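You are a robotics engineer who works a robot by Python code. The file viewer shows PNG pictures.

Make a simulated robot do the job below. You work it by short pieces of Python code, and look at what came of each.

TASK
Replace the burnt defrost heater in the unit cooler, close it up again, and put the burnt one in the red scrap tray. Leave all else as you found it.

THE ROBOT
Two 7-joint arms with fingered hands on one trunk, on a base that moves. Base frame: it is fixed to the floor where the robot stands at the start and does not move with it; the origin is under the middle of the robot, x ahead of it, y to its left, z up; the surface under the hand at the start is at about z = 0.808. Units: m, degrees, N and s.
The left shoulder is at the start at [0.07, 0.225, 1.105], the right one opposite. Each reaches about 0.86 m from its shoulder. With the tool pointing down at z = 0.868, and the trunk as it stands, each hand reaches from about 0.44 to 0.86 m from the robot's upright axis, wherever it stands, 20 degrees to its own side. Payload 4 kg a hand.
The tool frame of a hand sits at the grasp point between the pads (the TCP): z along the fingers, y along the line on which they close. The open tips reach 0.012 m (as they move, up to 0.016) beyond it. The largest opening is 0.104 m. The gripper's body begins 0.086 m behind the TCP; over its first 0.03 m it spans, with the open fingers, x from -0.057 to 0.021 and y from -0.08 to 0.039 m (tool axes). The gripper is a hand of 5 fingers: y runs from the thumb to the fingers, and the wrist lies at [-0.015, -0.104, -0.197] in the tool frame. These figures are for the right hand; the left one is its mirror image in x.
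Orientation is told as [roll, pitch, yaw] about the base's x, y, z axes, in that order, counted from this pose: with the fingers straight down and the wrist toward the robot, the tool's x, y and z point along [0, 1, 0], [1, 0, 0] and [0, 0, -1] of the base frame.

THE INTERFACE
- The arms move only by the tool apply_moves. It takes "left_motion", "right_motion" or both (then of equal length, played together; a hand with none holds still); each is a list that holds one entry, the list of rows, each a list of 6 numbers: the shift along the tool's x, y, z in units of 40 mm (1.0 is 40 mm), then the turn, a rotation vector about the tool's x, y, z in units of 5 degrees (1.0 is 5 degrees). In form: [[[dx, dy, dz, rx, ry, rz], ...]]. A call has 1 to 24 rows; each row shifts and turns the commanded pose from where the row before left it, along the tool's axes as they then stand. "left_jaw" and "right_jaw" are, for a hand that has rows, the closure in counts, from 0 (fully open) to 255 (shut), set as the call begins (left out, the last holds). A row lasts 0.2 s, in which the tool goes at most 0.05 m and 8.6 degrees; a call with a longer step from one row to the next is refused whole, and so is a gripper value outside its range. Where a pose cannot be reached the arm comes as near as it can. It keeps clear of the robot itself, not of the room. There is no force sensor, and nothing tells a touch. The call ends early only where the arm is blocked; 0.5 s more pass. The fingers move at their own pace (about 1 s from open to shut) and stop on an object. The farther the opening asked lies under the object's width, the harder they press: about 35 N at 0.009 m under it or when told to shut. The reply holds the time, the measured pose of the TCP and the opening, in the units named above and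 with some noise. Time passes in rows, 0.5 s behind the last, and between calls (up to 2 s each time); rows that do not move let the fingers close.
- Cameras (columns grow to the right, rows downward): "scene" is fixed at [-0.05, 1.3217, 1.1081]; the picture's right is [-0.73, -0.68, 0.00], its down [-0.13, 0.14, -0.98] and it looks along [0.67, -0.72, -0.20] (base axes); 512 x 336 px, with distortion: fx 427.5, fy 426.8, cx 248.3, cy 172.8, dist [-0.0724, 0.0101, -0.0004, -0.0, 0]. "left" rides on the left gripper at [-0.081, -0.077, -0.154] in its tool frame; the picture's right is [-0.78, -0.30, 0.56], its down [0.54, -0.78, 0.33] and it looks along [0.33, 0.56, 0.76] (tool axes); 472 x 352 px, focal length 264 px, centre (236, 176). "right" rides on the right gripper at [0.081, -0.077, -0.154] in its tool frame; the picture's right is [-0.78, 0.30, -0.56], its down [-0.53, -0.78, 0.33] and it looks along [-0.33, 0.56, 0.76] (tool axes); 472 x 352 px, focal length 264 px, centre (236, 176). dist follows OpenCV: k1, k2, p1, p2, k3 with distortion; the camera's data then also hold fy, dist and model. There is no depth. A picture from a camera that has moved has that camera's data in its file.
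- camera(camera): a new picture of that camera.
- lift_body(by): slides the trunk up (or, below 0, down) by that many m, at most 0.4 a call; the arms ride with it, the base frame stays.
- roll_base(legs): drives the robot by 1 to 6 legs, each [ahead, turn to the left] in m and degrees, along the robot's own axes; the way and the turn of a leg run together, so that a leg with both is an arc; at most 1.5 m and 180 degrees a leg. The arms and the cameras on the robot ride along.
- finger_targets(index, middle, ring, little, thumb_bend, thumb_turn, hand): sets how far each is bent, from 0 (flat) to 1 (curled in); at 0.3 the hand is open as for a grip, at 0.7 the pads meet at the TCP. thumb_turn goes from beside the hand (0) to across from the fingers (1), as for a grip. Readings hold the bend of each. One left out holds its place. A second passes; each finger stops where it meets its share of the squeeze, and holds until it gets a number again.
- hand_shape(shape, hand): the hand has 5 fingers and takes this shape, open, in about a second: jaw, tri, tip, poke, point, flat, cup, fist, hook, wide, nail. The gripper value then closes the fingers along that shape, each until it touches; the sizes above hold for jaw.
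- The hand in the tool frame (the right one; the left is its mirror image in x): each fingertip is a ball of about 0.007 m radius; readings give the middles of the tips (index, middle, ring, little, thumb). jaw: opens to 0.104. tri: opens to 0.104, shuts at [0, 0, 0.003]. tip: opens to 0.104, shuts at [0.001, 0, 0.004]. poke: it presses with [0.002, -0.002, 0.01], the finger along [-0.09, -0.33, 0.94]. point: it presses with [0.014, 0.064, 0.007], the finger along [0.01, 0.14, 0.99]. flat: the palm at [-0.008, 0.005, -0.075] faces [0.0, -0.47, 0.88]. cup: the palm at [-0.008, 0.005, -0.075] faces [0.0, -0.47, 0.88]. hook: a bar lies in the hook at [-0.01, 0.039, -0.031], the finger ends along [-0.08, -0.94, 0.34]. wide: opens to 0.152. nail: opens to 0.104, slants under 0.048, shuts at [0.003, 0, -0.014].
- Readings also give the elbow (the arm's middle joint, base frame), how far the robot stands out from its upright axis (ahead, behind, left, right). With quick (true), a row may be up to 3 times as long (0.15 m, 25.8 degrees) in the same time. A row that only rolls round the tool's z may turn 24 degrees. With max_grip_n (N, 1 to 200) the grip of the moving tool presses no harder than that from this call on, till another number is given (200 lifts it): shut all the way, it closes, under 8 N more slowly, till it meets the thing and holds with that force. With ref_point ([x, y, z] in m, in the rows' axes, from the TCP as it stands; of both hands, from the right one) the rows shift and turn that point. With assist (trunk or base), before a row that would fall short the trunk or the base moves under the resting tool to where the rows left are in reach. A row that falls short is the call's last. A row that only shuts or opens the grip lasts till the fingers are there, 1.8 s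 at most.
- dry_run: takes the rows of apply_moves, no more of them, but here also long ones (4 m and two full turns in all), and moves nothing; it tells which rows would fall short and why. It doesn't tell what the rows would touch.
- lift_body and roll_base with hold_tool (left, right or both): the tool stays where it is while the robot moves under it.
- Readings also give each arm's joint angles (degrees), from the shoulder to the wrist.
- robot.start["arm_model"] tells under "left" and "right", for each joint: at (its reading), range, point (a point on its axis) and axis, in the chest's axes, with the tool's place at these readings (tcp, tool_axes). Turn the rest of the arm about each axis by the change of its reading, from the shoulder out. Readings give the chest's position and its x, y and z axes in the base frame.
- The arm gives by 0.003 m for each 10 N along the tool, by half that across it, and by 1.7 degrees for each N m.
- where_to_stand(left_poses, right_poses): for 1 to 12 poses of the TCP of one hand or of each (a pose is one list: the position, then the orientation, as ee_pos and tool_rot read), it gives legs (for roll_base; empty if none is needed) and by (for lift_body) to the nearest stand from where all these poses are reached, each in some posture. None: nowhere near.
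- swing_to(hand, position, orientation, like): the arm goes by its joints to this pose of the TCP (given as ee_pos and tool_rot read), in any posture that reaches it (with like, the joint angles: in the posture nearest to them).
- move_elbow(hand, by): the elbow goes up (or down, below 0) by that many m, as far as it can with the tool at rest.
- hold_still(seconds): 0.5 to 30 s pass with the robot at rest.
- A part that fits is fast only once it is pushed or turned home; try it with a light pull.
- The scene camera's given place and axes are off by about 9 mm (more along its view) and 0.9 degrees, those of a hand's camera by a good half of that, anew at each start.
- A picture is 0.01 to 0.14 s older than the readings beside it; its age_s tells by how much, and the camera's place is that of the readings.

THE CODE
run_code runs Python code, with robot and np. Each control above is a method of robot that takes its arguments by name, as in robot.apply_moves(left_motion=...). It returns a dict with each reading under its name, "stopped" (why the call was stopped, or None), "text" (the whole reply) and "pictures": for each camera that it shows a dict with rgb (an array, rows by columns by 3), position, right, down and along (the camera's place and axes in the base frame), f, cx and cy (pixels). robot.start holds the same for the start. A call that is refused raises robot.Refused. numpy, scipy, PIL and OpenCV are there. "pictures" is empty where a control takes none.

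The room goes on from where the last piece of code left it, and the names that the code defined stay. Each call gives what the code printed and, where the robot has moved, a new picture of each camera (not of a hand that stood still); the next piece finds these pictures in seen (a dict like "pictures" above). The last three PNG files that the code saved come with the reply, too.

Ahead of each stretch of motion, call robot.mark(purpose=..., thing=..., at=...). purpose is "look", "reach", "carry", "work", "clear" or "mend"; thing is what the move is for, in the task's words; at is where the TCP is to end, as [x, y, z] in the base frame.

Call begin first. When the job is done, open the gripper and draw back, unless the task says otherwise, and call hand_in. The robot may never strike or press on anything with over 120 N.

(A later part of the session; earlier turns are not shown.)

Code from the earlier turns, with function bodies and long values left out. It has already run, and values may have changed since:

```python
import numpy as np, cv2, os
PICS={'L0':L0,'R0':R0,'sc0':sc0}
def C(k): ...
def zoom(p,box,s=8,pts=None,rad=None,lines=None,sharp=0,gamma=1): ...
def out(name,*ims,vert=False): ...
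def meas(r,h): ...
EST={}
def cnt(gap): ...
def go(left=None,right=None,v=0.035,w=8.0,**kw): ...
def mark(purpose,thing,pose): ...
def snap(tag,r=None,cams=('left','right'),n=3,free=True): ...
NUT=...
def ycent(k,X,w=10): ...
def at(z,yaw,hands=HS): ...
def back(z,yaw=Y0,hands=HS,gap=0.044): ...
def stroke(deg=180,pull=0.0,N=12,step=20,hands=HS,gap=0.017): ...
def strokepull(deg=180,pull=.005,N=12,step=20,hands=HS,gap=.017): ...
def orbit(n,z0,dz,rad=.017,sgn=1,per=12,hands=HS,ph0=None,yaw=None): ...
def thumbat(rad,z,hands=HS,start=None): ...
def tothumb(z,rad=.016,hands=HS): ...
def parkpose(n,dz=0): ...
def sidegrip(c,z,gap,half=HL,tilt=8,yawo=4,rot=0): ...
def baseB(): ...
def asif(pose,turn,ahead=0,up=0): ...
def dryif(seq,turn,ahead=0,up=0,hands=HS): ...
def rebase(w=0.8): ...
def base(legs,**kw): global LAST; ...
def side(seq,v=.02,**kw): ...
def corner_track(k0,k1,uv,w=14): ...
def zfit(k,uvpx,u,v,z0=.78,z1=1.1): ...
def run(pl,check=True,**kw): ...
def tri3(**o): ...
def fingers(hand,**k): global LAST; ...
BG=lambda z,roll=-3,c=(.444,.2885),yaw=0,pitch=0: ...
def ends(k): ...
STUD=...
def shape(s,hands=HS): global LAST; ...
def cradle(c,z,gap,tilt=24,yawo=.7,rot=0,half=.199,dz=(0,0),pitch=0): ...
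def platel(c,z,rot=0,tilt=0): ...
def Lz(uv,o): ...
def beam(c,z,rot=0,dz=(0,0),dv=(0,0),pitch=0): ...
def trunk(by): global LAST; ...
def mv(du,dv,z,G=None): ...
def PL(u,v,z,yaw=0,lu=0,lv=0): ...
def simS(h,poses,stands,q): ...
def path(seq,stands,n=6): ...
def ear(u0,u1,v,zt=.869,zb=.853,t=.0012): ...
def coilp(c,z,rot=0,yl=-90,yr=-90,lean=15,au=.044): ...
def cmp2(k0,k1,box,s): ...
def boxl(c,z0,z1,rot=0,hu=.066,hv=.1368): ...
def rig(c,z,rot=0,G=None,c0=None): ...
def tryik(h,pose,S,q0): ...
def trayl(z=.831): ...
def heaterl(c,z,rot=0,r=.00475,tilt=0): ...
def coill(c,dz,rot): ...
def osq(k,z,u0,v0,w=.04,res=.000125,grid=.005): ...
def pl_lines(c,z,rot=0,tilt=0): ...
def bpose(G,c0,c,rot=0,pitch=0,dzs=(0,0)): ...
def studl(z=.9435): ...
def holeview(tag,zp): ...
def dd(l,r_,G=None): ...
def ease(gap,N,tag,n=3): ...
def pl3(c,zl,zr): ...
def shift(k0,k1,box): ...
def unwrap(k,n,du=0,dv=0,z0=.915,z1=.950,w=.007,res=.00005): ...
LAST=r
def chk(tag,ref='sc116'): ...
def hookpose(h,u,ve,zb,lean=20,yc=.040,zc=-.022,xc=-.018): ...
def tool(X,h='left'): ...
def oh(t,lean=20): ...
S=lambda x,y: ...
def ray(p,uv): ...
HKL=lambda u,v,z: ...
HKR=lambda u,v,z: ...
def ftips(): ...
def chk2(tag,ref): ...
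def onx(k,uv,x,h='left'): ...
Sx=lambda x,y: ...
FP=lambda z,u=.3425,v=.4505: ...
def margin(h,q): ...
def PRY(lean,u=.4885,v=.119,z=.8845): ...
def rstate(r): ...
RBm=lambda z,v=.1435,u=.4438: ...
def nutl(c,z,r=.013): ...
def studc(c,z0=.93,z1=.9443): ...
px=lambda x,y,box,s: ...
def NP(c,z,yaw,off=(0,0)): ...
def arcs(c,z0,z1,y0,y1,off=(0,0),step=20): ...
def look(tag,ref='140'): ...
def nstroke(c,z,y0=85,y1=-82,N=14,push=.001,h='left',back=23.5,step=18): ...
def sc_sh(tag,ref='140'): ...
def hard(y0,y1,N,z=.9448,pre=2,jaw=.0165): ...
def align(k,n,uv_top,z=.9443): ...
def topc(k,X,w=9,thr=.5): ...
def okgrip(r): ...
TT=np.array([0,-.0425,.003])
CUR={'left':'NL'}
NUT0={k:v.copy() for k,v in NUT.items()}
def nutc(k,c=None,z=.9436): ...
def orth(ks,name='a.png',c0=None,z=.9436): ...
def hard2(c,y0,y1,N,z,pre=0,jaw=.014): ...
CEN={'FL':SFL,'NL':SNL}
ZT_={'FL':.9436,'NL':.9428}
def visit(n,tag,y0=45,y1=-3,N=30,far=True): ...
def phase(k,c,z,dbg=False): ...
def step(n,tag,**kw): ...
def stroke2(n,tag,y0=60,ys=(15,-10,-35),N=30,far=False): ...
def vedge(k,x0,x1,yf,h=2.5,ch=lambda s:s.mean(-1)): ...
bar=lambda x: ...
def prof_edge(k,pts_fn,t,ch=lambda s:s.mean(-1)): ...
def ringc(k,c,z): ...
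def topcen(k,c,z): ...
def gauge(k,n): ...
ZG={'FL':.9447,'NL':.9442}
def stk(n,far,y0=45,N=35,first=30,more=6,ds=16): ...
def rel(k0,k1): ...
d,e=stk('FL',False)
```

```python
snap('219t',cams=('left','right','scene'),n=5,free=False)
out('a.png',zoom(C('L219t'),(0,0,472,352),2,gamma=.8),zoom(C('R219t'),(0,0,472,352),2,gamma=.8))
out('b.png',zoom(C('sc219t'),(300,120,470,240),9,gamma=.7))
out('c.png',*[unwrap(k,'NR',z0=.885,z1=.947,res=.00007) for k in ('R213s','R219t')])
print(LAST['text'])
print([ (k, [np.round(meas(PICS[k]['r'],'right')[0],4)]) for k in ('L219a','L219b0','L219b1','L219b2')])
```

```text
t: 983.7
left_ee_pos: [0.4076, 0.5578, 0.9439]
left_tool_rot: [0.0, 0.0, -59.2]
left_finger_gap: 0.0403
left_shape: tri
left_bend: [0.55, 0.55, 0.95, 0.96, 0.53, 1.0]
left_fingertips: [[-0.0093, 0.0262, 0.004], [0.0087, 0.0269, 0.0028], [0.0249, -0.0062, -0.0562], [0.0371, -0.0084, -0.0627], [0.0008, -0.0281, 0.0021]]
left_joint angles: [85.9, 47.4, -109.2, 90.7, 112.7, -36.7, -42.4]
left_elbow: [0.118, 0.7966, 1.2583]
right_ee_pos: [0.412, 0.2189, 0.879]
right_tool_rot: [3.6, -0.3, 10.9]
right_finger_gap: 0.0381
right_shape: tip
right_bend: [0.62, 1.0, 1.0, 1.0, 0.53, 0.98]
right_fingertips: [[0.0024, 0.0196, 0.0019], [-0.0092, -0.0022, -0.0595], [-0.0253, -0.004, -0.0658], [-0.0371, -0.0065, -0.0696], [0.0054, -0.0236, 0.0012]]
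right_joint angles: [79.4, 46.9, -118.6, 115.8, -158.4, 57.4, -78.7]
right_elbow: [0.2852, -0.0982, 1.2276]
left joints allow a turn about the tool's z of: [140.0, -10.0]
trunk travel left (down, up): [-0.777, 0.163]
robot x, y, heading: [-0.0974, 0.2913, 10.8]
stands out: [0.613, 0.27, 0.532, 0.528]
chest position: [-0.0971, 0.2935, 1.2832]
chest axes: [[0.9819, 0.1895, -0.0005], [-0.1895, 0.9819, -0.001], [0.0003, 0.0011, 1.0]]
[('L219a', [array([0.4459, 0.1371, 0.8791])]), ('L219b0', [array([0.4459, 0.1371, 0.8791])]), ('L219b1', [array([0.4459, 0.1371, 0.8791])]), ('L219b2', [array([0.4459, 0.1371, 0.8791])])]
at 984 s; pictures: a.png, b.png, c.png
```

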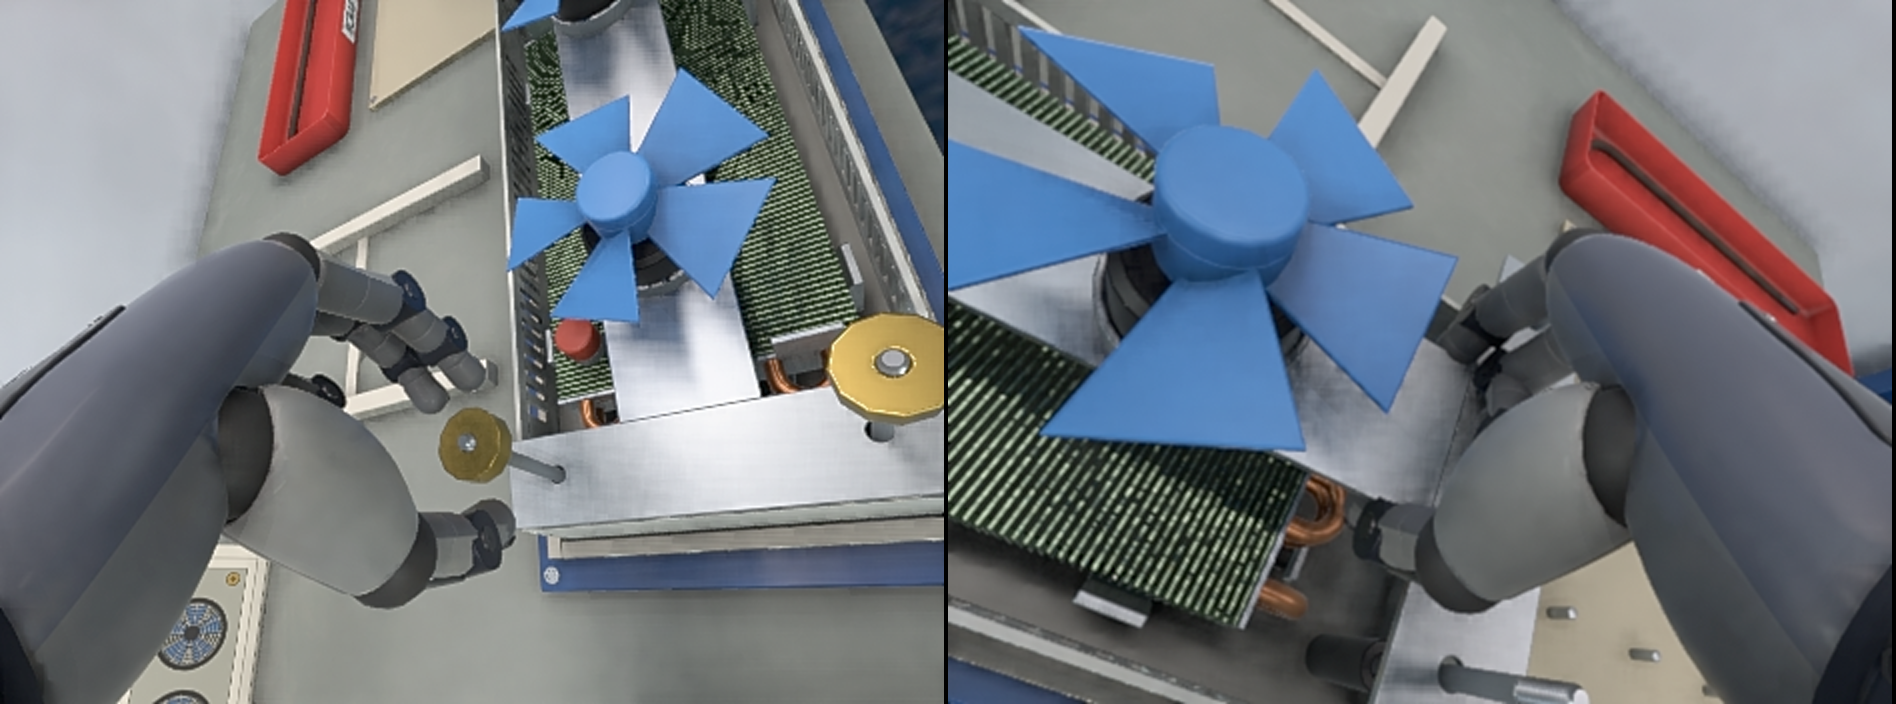

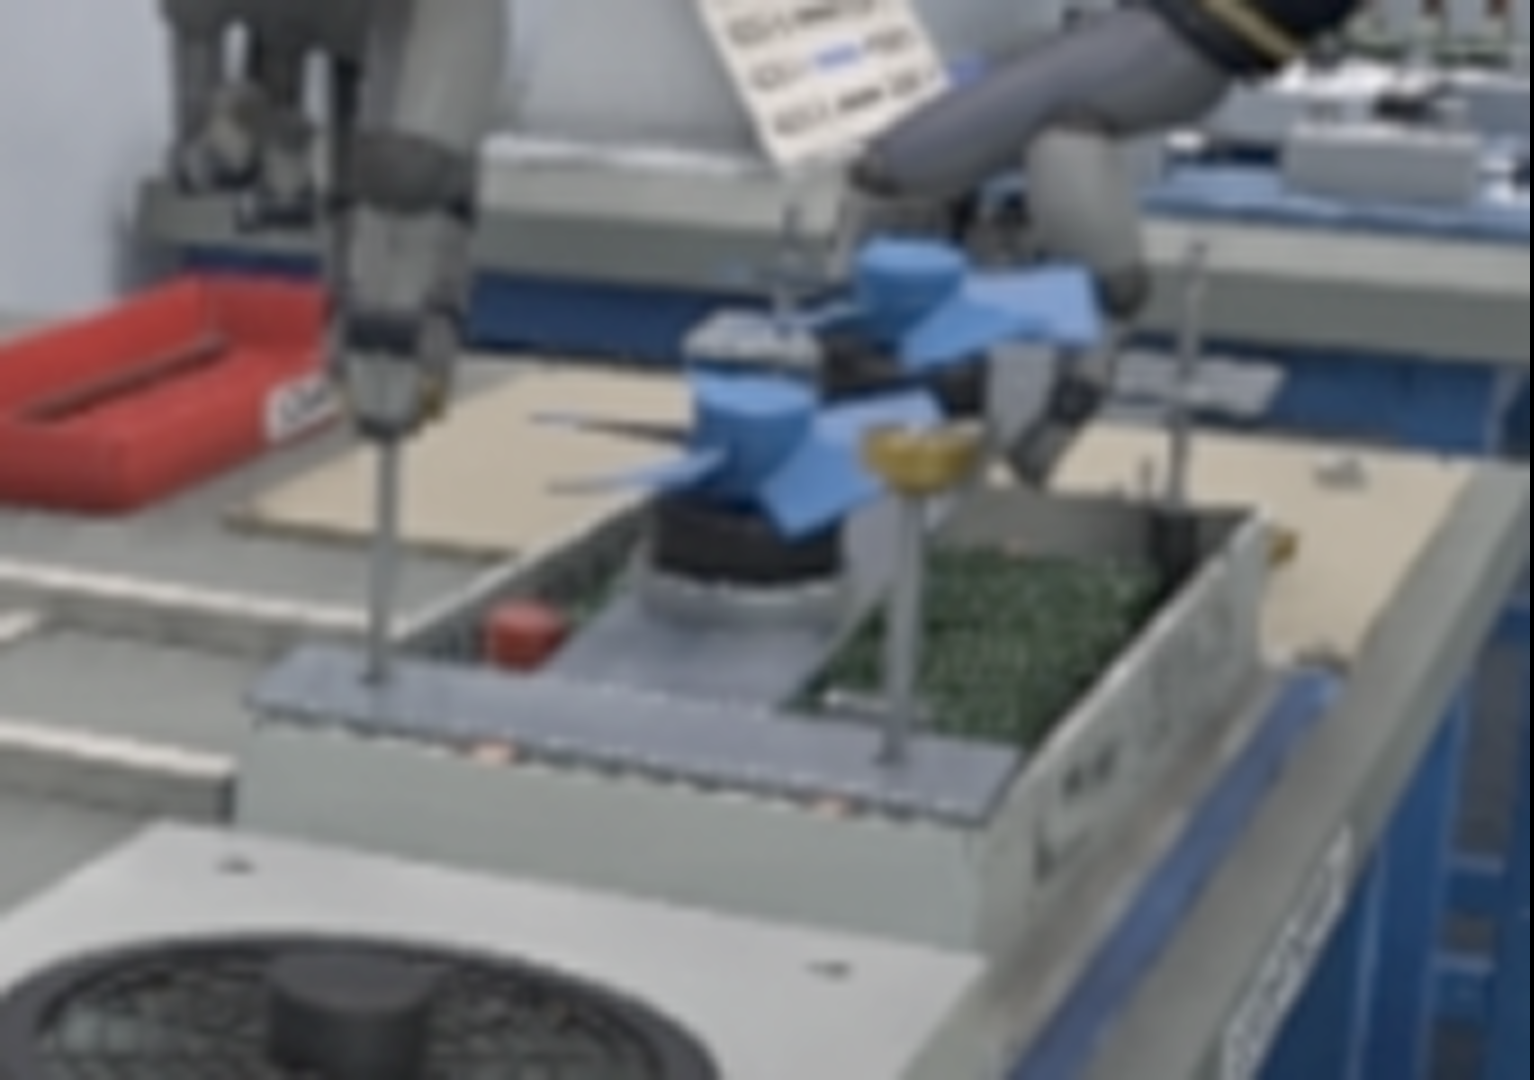

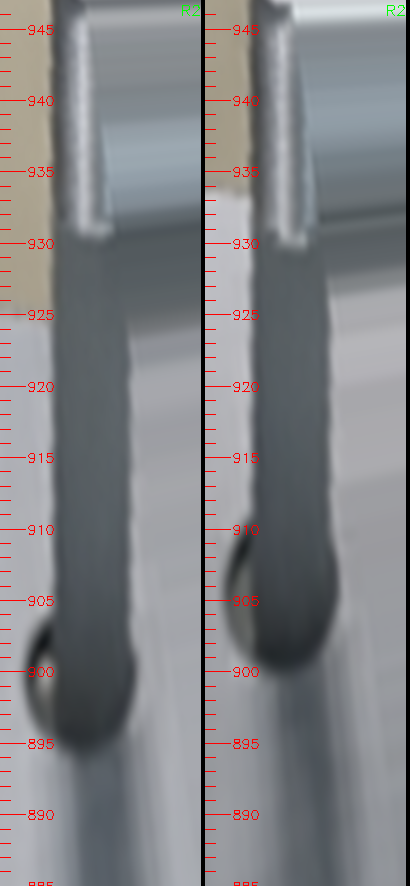

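```python
mark('carry','fan bridge: lower its right end onto the spacers',RBm(.8715,.1370,.4445))
r=go(right=RBm(.8715,.1370,.4445),v=.004,check=False,free=False)
snap('220',cams=('right','scene'),n=4,free=False)
out('c.png',*[unwrap(k,'NR',z0=.875,z1=.947,res=.0001) for k in ('R219t','R220')])
print(r['right_fingertips'],r['right_finger_gap'])
```

```text
r [0.4454 0.1382 0.8798] [ 3.6 -0.9 -0.3] err mm [0.9 1.2 8.3] [-0.4 -0.9 -0.3] gap 0.0384 bend [0.62, 1.0, 1.0, 1.0, 0.53]
[[0.0024, 0.0196, 0.0019], [-0.0082, -0.0033, -0.0593], [-0.0253, -0.004, -0.0658], [-0.0371, -0.0065, -0.0696], [0.0046, -0.0245, 0.001]] 0.0384
at 985 s; pictures: scene, c.png
```

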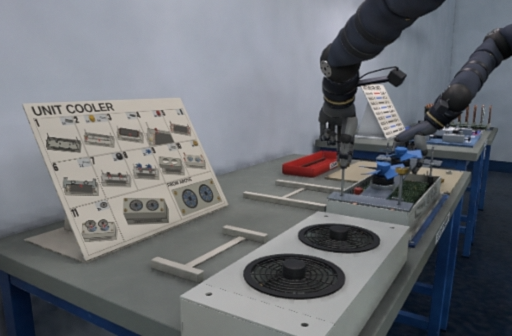

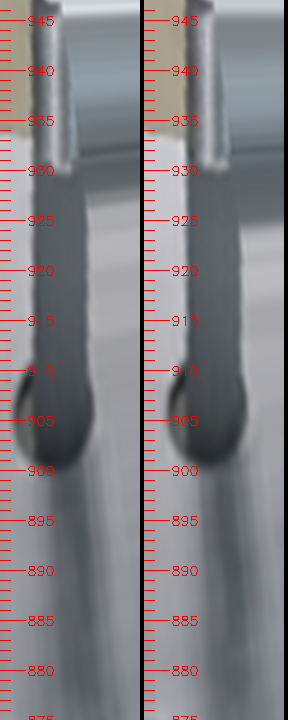

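```python
snap('220t',cams=('left',),n=6,free=False)
print(PICS['L220t']['est'][0],EST['left'][0])
out('c.png',*[unwrap('L220t',n,du=CEN[n][0]-STUD[n][0],dv=CEN[n][1]-STUD[n][1],z0=.852,z1=.947,res=.0001,w=.012) for n in ('FL','NL')],*[unwrap(k,'NR',z0=.852,z1=.947,res=.0001) for k in ('R179','R213s','R220')])
out('a.png',zoom(C('sc220'),(320,180,425,220),15,gamma=.7),zoom(C('sc54'),(320,180,425,220),15,gamma=.7),vert=True)
```

```text
[0.5037 0.4692 0.9441] [0.503  0.4702 0.9436]
at 985 s; pictures: c.png, a.png
```

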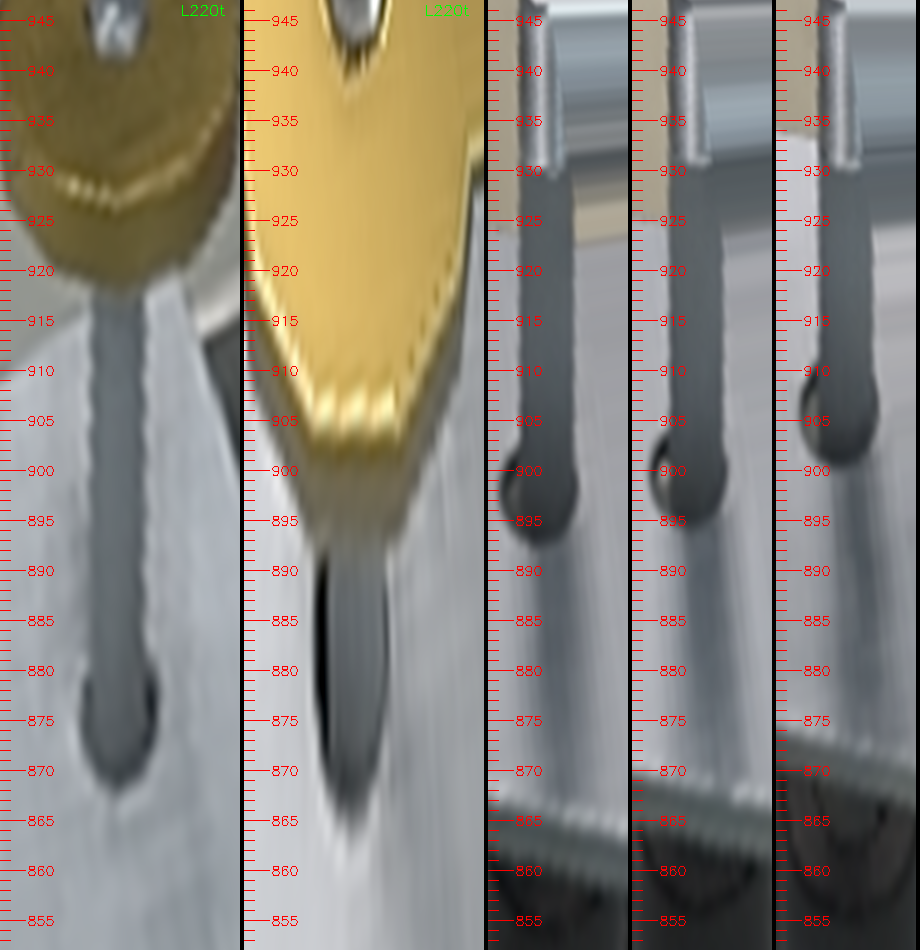

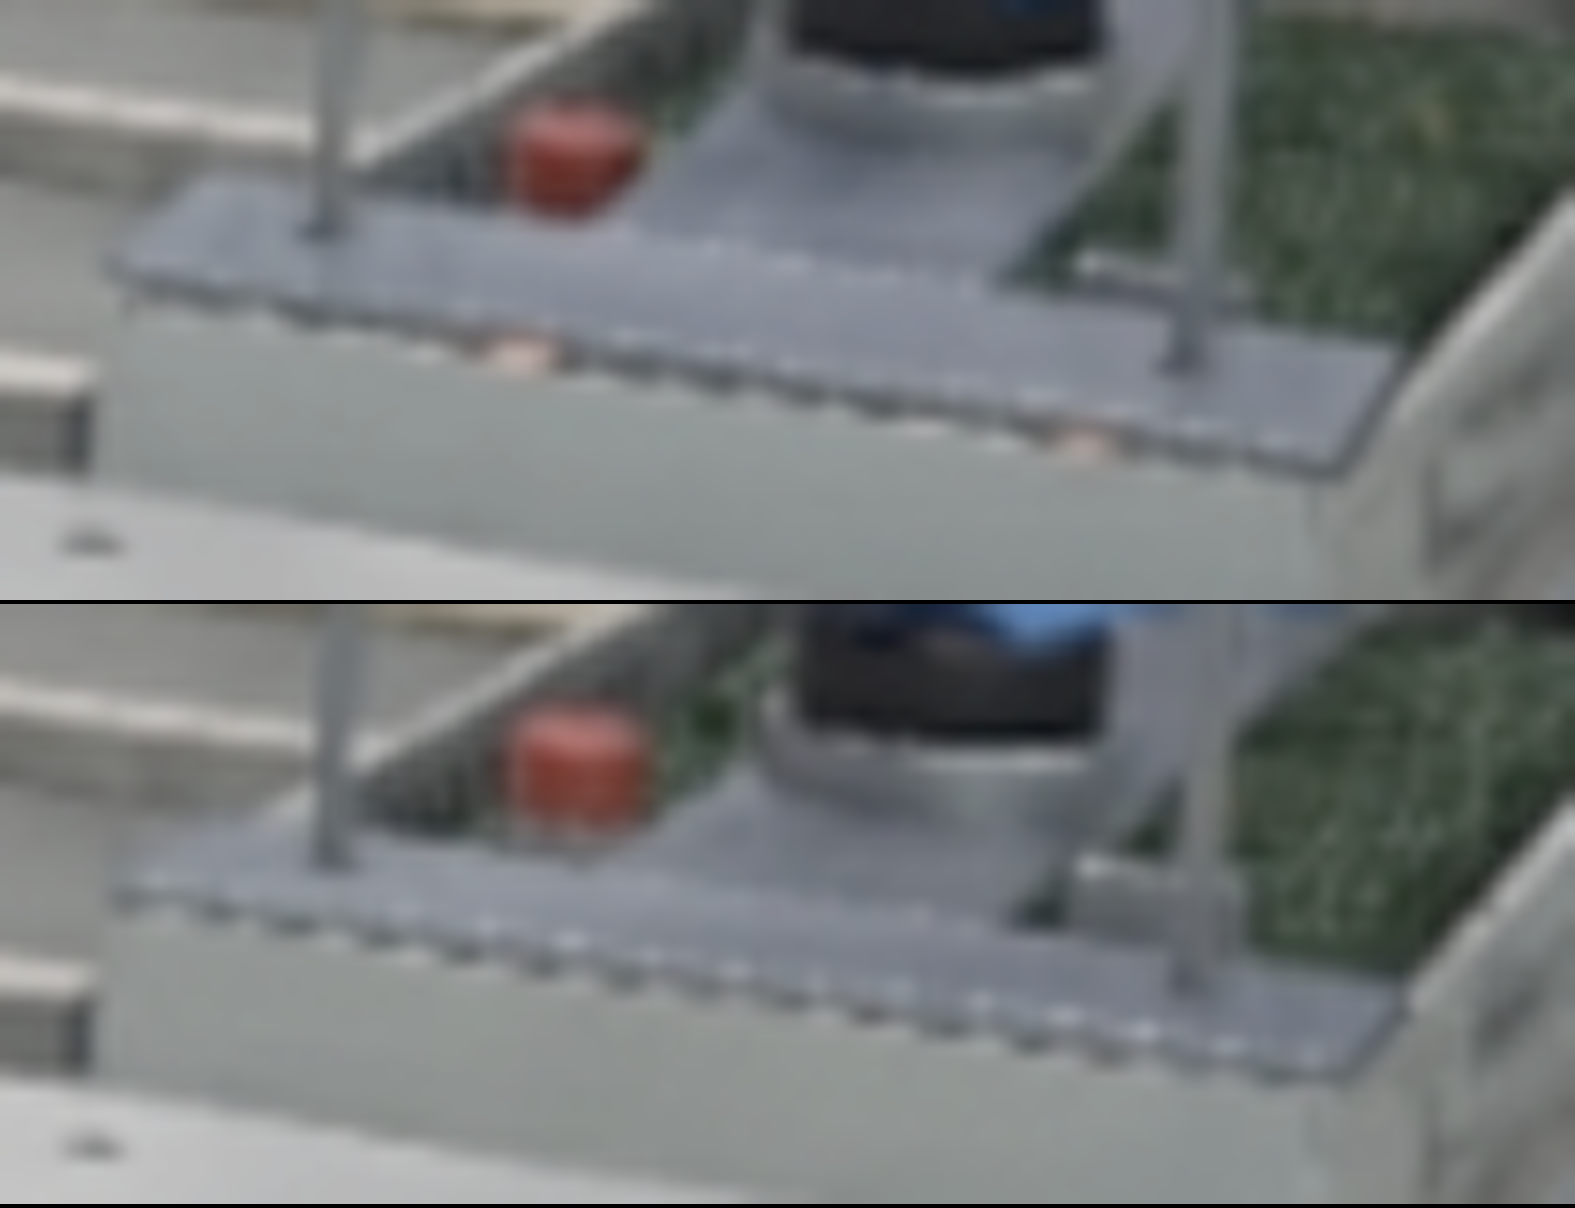

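```python
mark('mend','fan bridge: press its high right end down',RBm(.857,.1375,.4450))
for z in (.866,.861,.857):
    r=go(right=RBm(z,.1375,.4450),v=.003,check=False,free=False,jaw=cnt(.031),max_grip_n=35)
    e=meas(r,'right')[0]-EST['right'][0]; print(np.round(np.array(r['right_fingertips'])[[0,4]]*1000,1).tolist())
    if meas(r,'right')[0][2]<.872: break
snap('221',cams=('right','scene'),n=4,free=False)
out('c.png',*[unwrap(k,'NR',z0=.852,z1=.947,res=.0001) for k in ('R220','R221')])
```

```text
r [0.4446 0.1397 0.8654] [ 3.8 -0.2  0.9] err mm [-0.4  2.2 -0.6] [-0.2 -0.2  0.9] gap 0.0378 bend [0.63, 1.0, 1.0, 1.0, 0.54]
[[2.1, 18.9, 0.9], [2.1, -22.7, 1.0]]
at 986 s; pictures: scene, right, c.png
```

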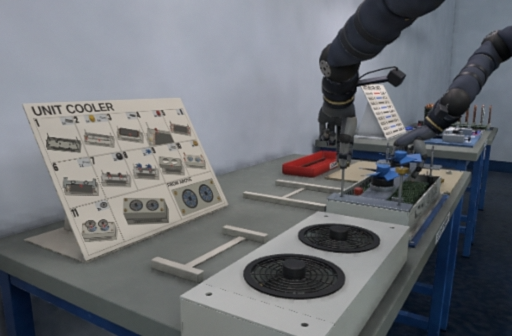

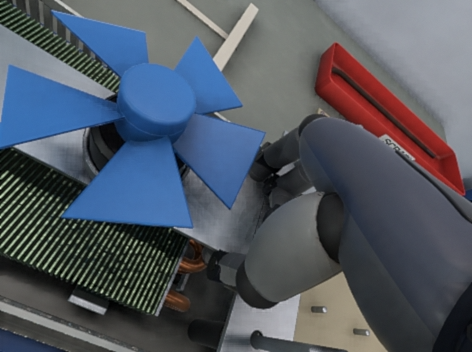

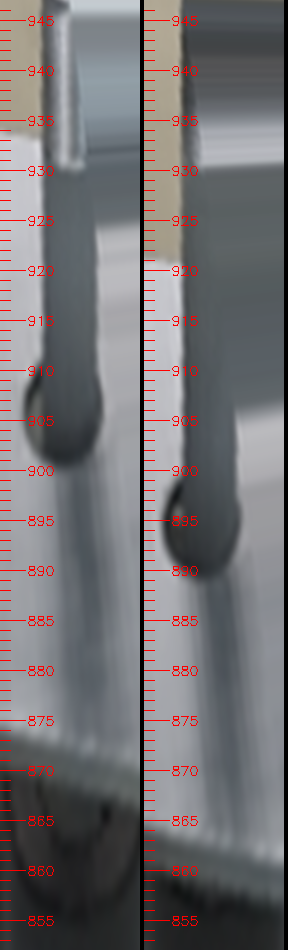

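```python
mark('carry','fan bridge: lower its right end onto the spacers',RBm(.8585,.1410,.4445))
r=go(right=RBm(.8585,.1410,.4445),v=.004,check=False,free=False)
ims=[]
for i,g in enumerate((.041,.046,.051)):
    r=run({'right':[EST['right']]},check=False,jaw=cnt(g),free=False)
    snap('222_%d'%i,cams=('right',),n=2,free=False); ims.append(unwrap('R222_%d'%i,'NR',z0=.852,z1=.917,res=.0001))
snap('222',cams=('scene',),n=4)
out('c.png',*ims)
```

```text
r [0.4436 0.1393 0.8583] [ 3.9 -0.1  0.1] err mm [-0.9 -1.7 -0.2] [-0.1 -0.1  0.1] gap 0.0389 bend [0.62, 1.0, 1.0, 1.0, 0.52]
r [0.4449 0.1402 0.8598] [ 4.1 -0.1  0.1] err mm [ 0.4 -0.8  1.3] [ 0.1 -0.1  0.1] gap 0.0414 bend [0.61, 1.0, 1.0, 1.0, 0.5]
r [0.4447 0.1404 0.86  ] [ 4.1 -0.1 -0.1] err mm [ 0.2 -0.6  1.5] [ 0.1 -0.1 -0.1] gap 0.044 bend [0.6, 1.0, 1.0, 1.0, 0.5]
r [0.4439 0.1416 0.8573] [4. 0. 0.] err mm [-0.6  0.6 -1.2] [ 0. -0. -0.] gap 0.0519 bend [0.49, 0.93, 0.95, 0.96, 0.5]
at 990 s; pictures: scene, right, c.png
```

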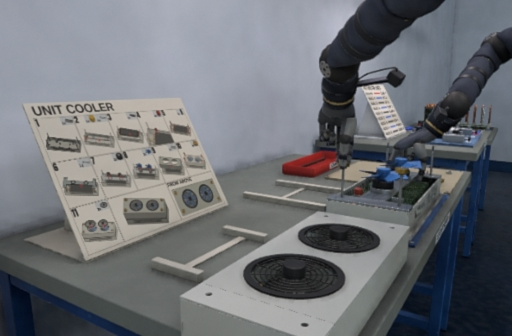

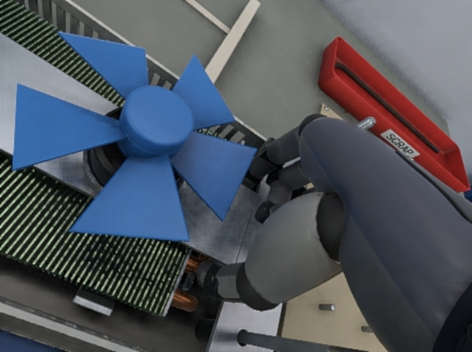

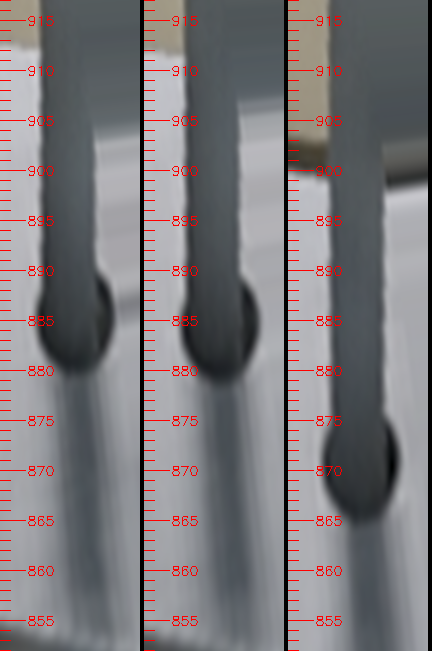

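```python
mark('clear','fan bridge',RBm(.8585,.1410,.4445))
r=run({'right':[EST['right']]*2},check=False,jaw=cnt(.072),free=False)
snap('223',cams=('left','right','scene'),n=5)
out('a.png',zoom(C('sc223'),(320,140,455,220),11,gamma=.7),zoom(C('sc54'),(320,140,455,220),11,gamma=.7),vert=True)
out('b.png',zoom(C('L223'),(0,0,472,352),2,gamma=.8),zoom(C('R223'),(0,0,472,352),2,gamma=.8))
out('c.png',*[unwrap('L223',n,du=CEN[n][0]-STUD[n][0],dv=CEN[n][1]-STUD[n][1],z0=.852,z1=.917,res=.0001,w=.012) for n in ('FL','NL')],*[unwrap(k,'NR',z0=.852,z1=.917,res=.0001) for k in ('R223','R55','R56')])
```

```text
r [0.4436 0.1415 0.8569] [ 4.   0.1 -0. ] err mm [-0.9  0.5 -1.6] [-0.   0.1 -0. ] gap 0.0727 bend [0.42, 0.93, 0.95, 0.96, 0.42]
at 991 s; pictures: scene, right, a.png, b.png, c.png
```

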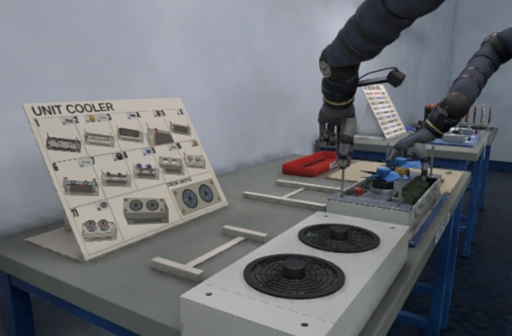

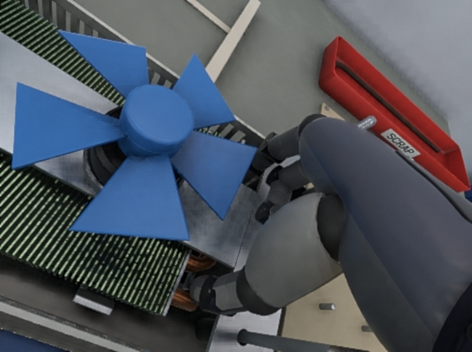

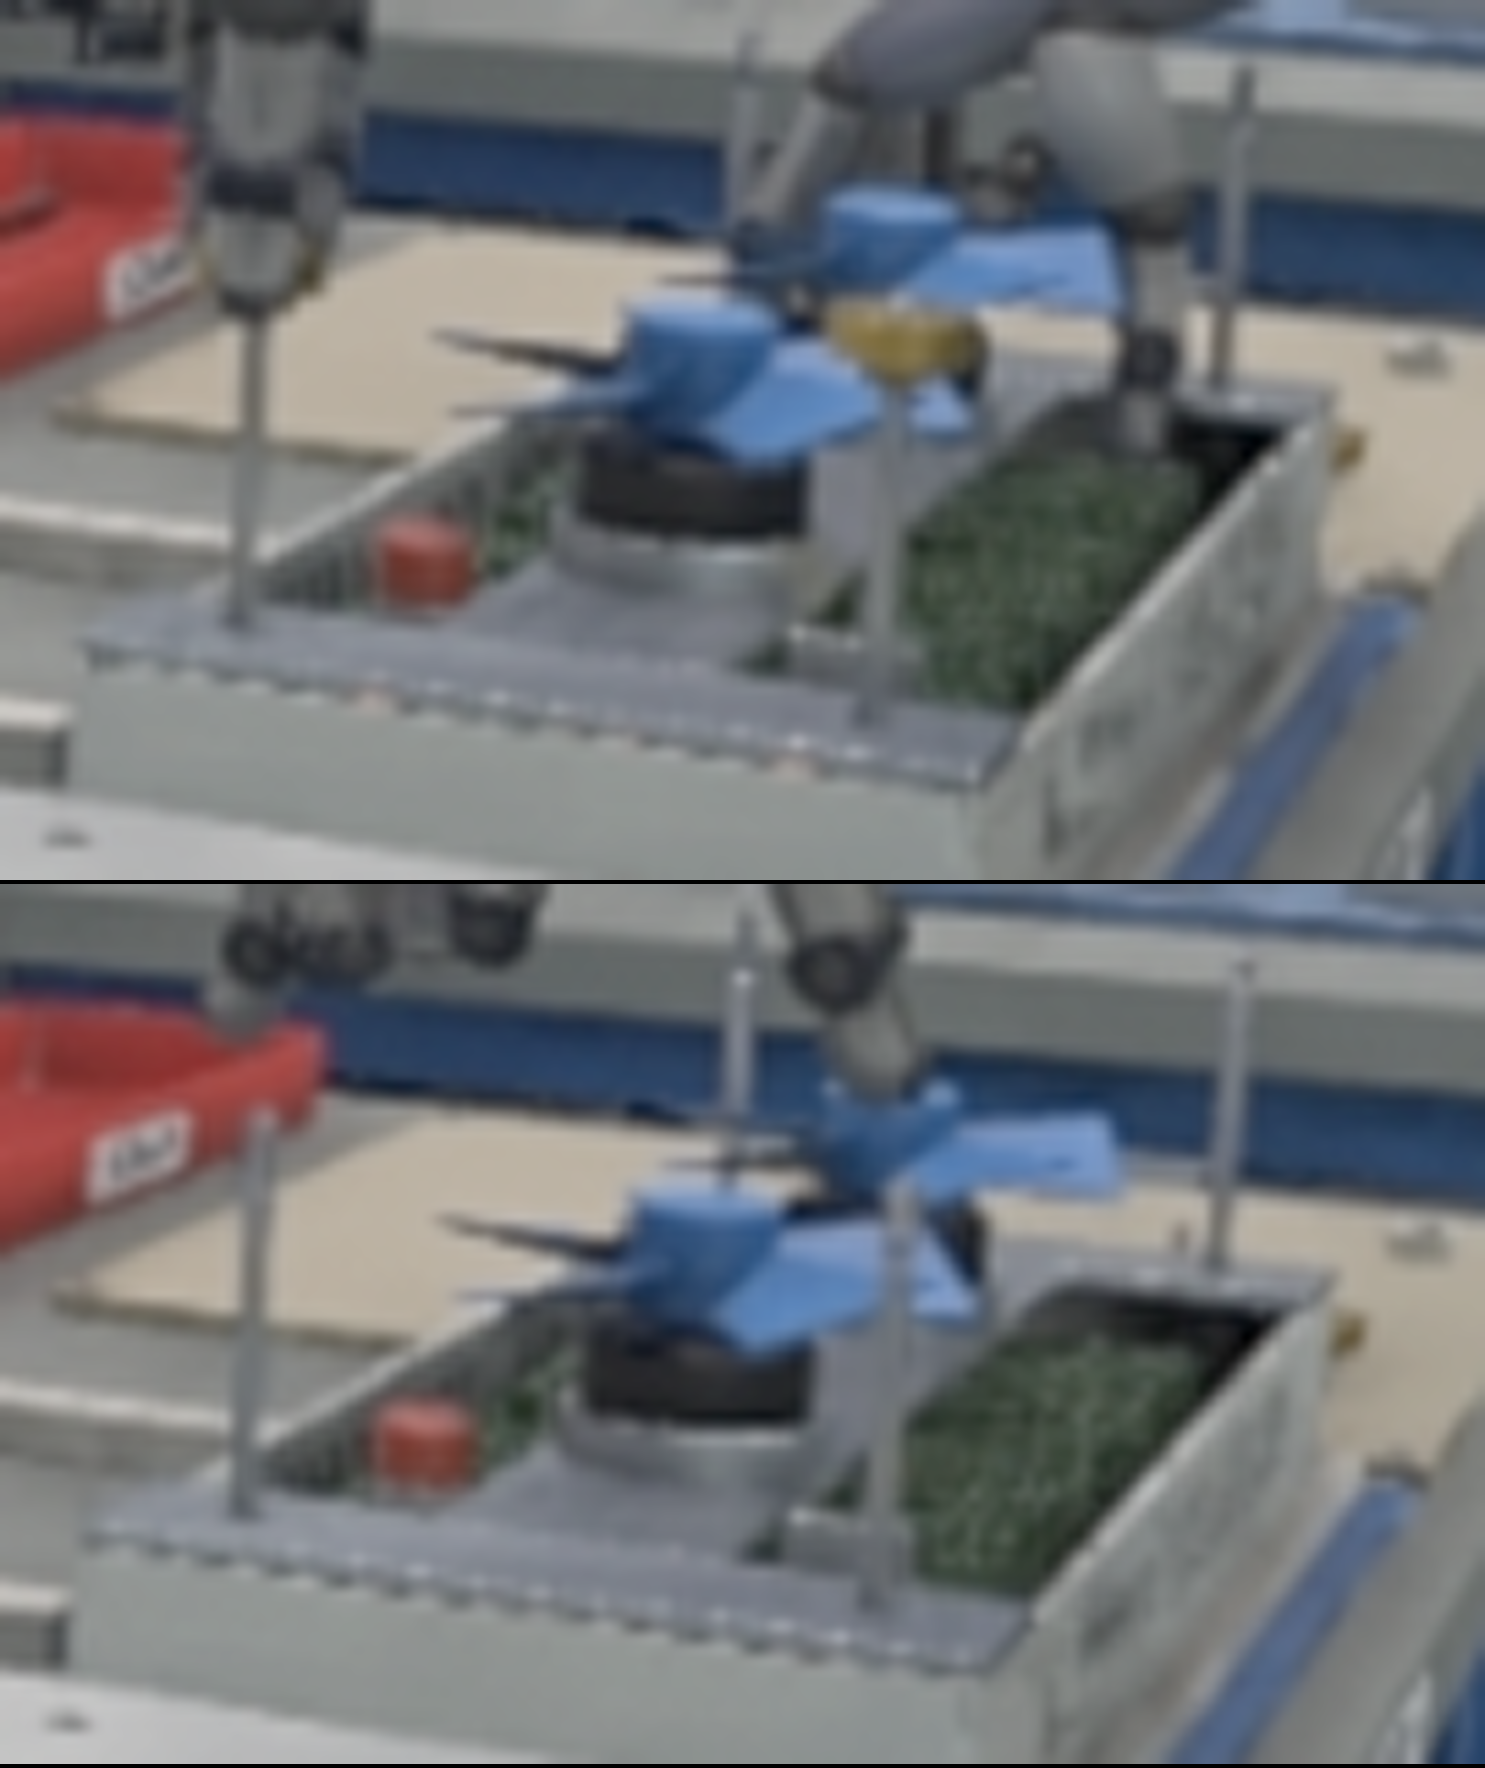

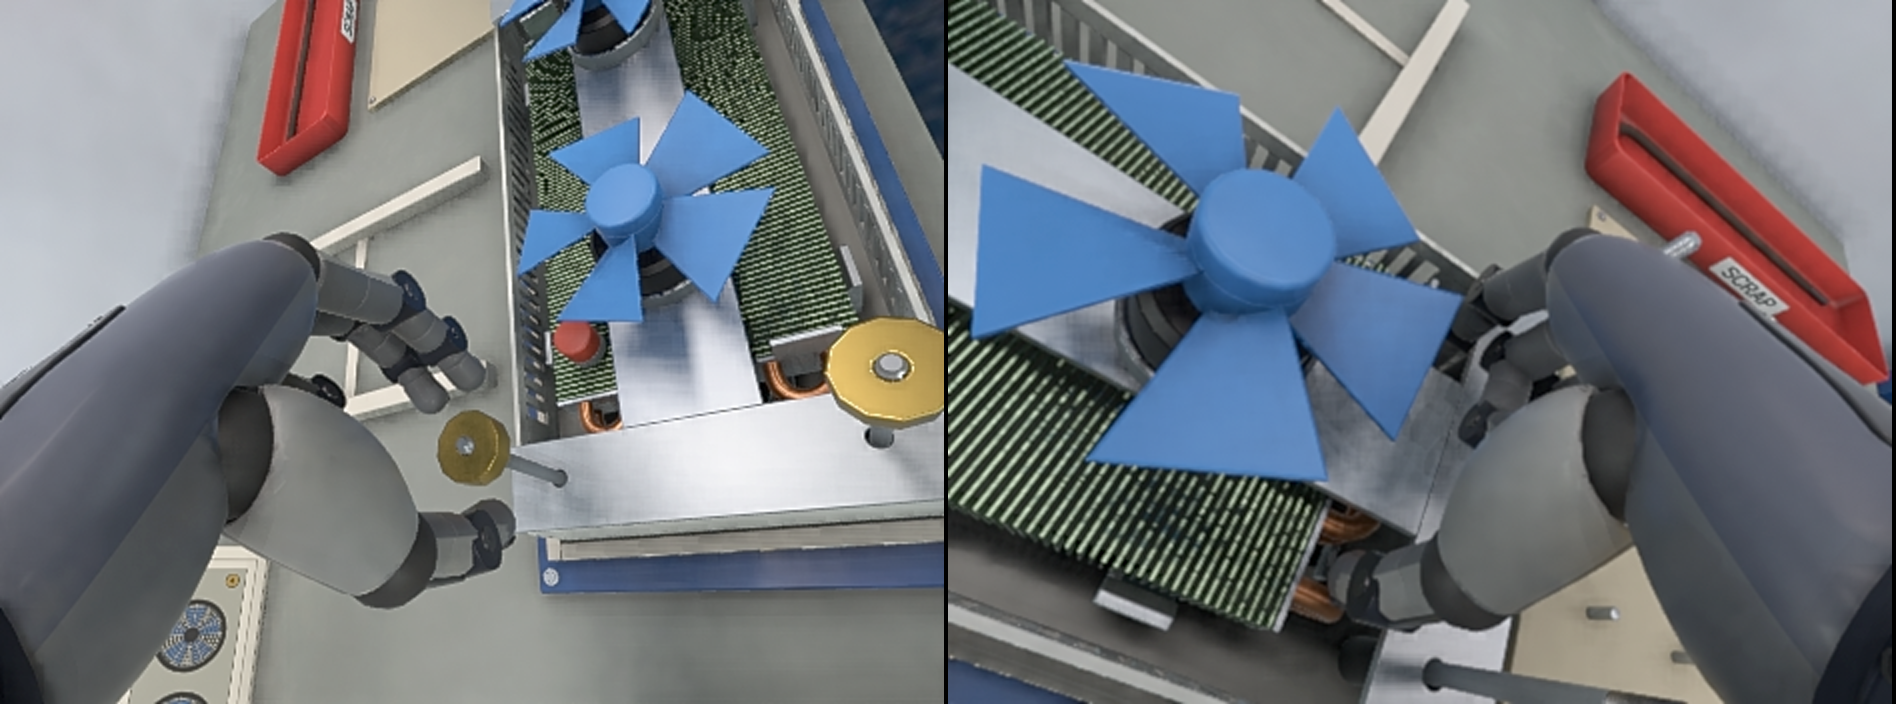

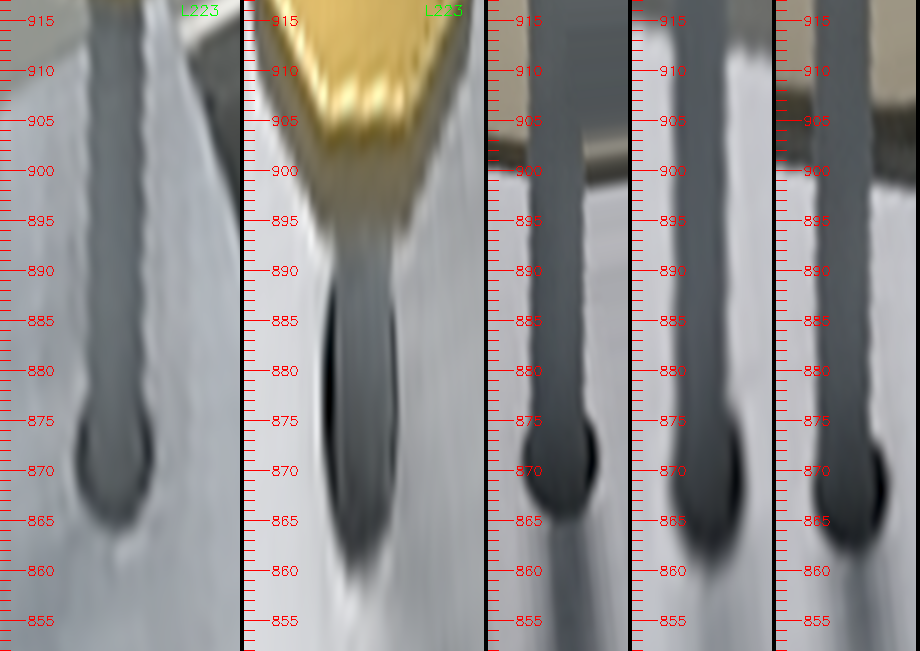

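```python
for nm,b in (('hubL',(375,165,393,180)),('hubR',(393,155,410,163)),('motL',(370,184,396,197)),('barL far',(326,192,348,203)),('barL near',(395,201,418,213)),('barR near',(428,171,443,179)),('panL',(324,203,345,214)),('pan near',(412,205,424,222)),('cap',(352,185,365,197)),('board',(322,172,345,182))):
    try: print(nm,shift('sc54','sc223',b))
    except Exception as e: print(nm,'x')
out('a.png',zoom(C('sc223'),(322,188,422,218),15,gamma=.7),zoom(C('sc54'),(322,188,422,218),15,gamma=.7),zoom(C('sc223'),(400,160,450,185),30,gamma=.7),zoom(C('sc54'),(400,160,450,185),30,gamma=.7),vert=True)
print(NUT,NUT0,CUR,TT)
```

```text
hubL (0.901, array([-0.9,  0.3]))
hubR (0.378, array([1.21, 0.26]))
motL (0.978, array([-0.4 , -0.15]))
barL far (0.903, array([ 0.22, -0.29]))
barL near (0.952, array([-0.07, -0.2 ]))
barR near (0.987, array([0.35, 0.01]))
panL (0.977, array([0.26, 0.16]))
pan near (0.807, array([-0.1 , -0.73]))
cap (0.891, array([-0.14,  0.12]))
board (0.986, array([-0.01,  0.01]))
{'NL': array([0.3841, 0.4695]), 'FL': array([0.5032, 0.4715]), 'NR': array([0.3841, 0.115 ]), 'FR': array([0.504 , 0.1151])} {'NL': array([0.3833, 0.4714]), 'FL': array([0.5032, 0.4715]), 'NR': array([0.3841, 0.115 ]), 'FR': array([0.504 , 0.1151])} {'left': 'NL'} [ 0.     -0.0425  0.003 ]
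at 991 s; pictures: none, as the robot has not moved
```

```python
print([k for k in PICS if k.startswith('sc')][:40])
out('a.png',zoom(C('sc223'),(322,188,422,218),15,gamma=.7),zoom(C('sc54'),(322,188,422,218),15,gamma=.7),vert=True)
out('b.png',zoom(C('sc223'),(400,160,450,185),30,gamma=.7),zoom(C('sc54'),(400,160,450,185),30,gamma=.7),vert=True)
out('c.png',zoom(C('L223'),(245,190,472,300),7,gamma=.8))
```

```text
['sc0', 'sc1', 'sc6', 'sc7', 'sc9', 'sc12', 'sc13', 'sc14', 'sc15', 'sc16', 'scu3', 'scu4', 'scu5', 'sc17', 'scu6', 'sco1', 'sco2', 'sc18', 'sco3', 'sc19', 'sc20', 'sc21', 'sc22', 'sc23', 'sc24', 'sco4', 'sc26', 'sc27', 'sc30', 'sc31', 'sc32', 'sc33', 'sc34', 'sc35', 'sc36', 'sc37', 'sc38', 'sc40', 'sc42', 'sc43']
at 991 s; pictures: a.png, b.png, c.png
```

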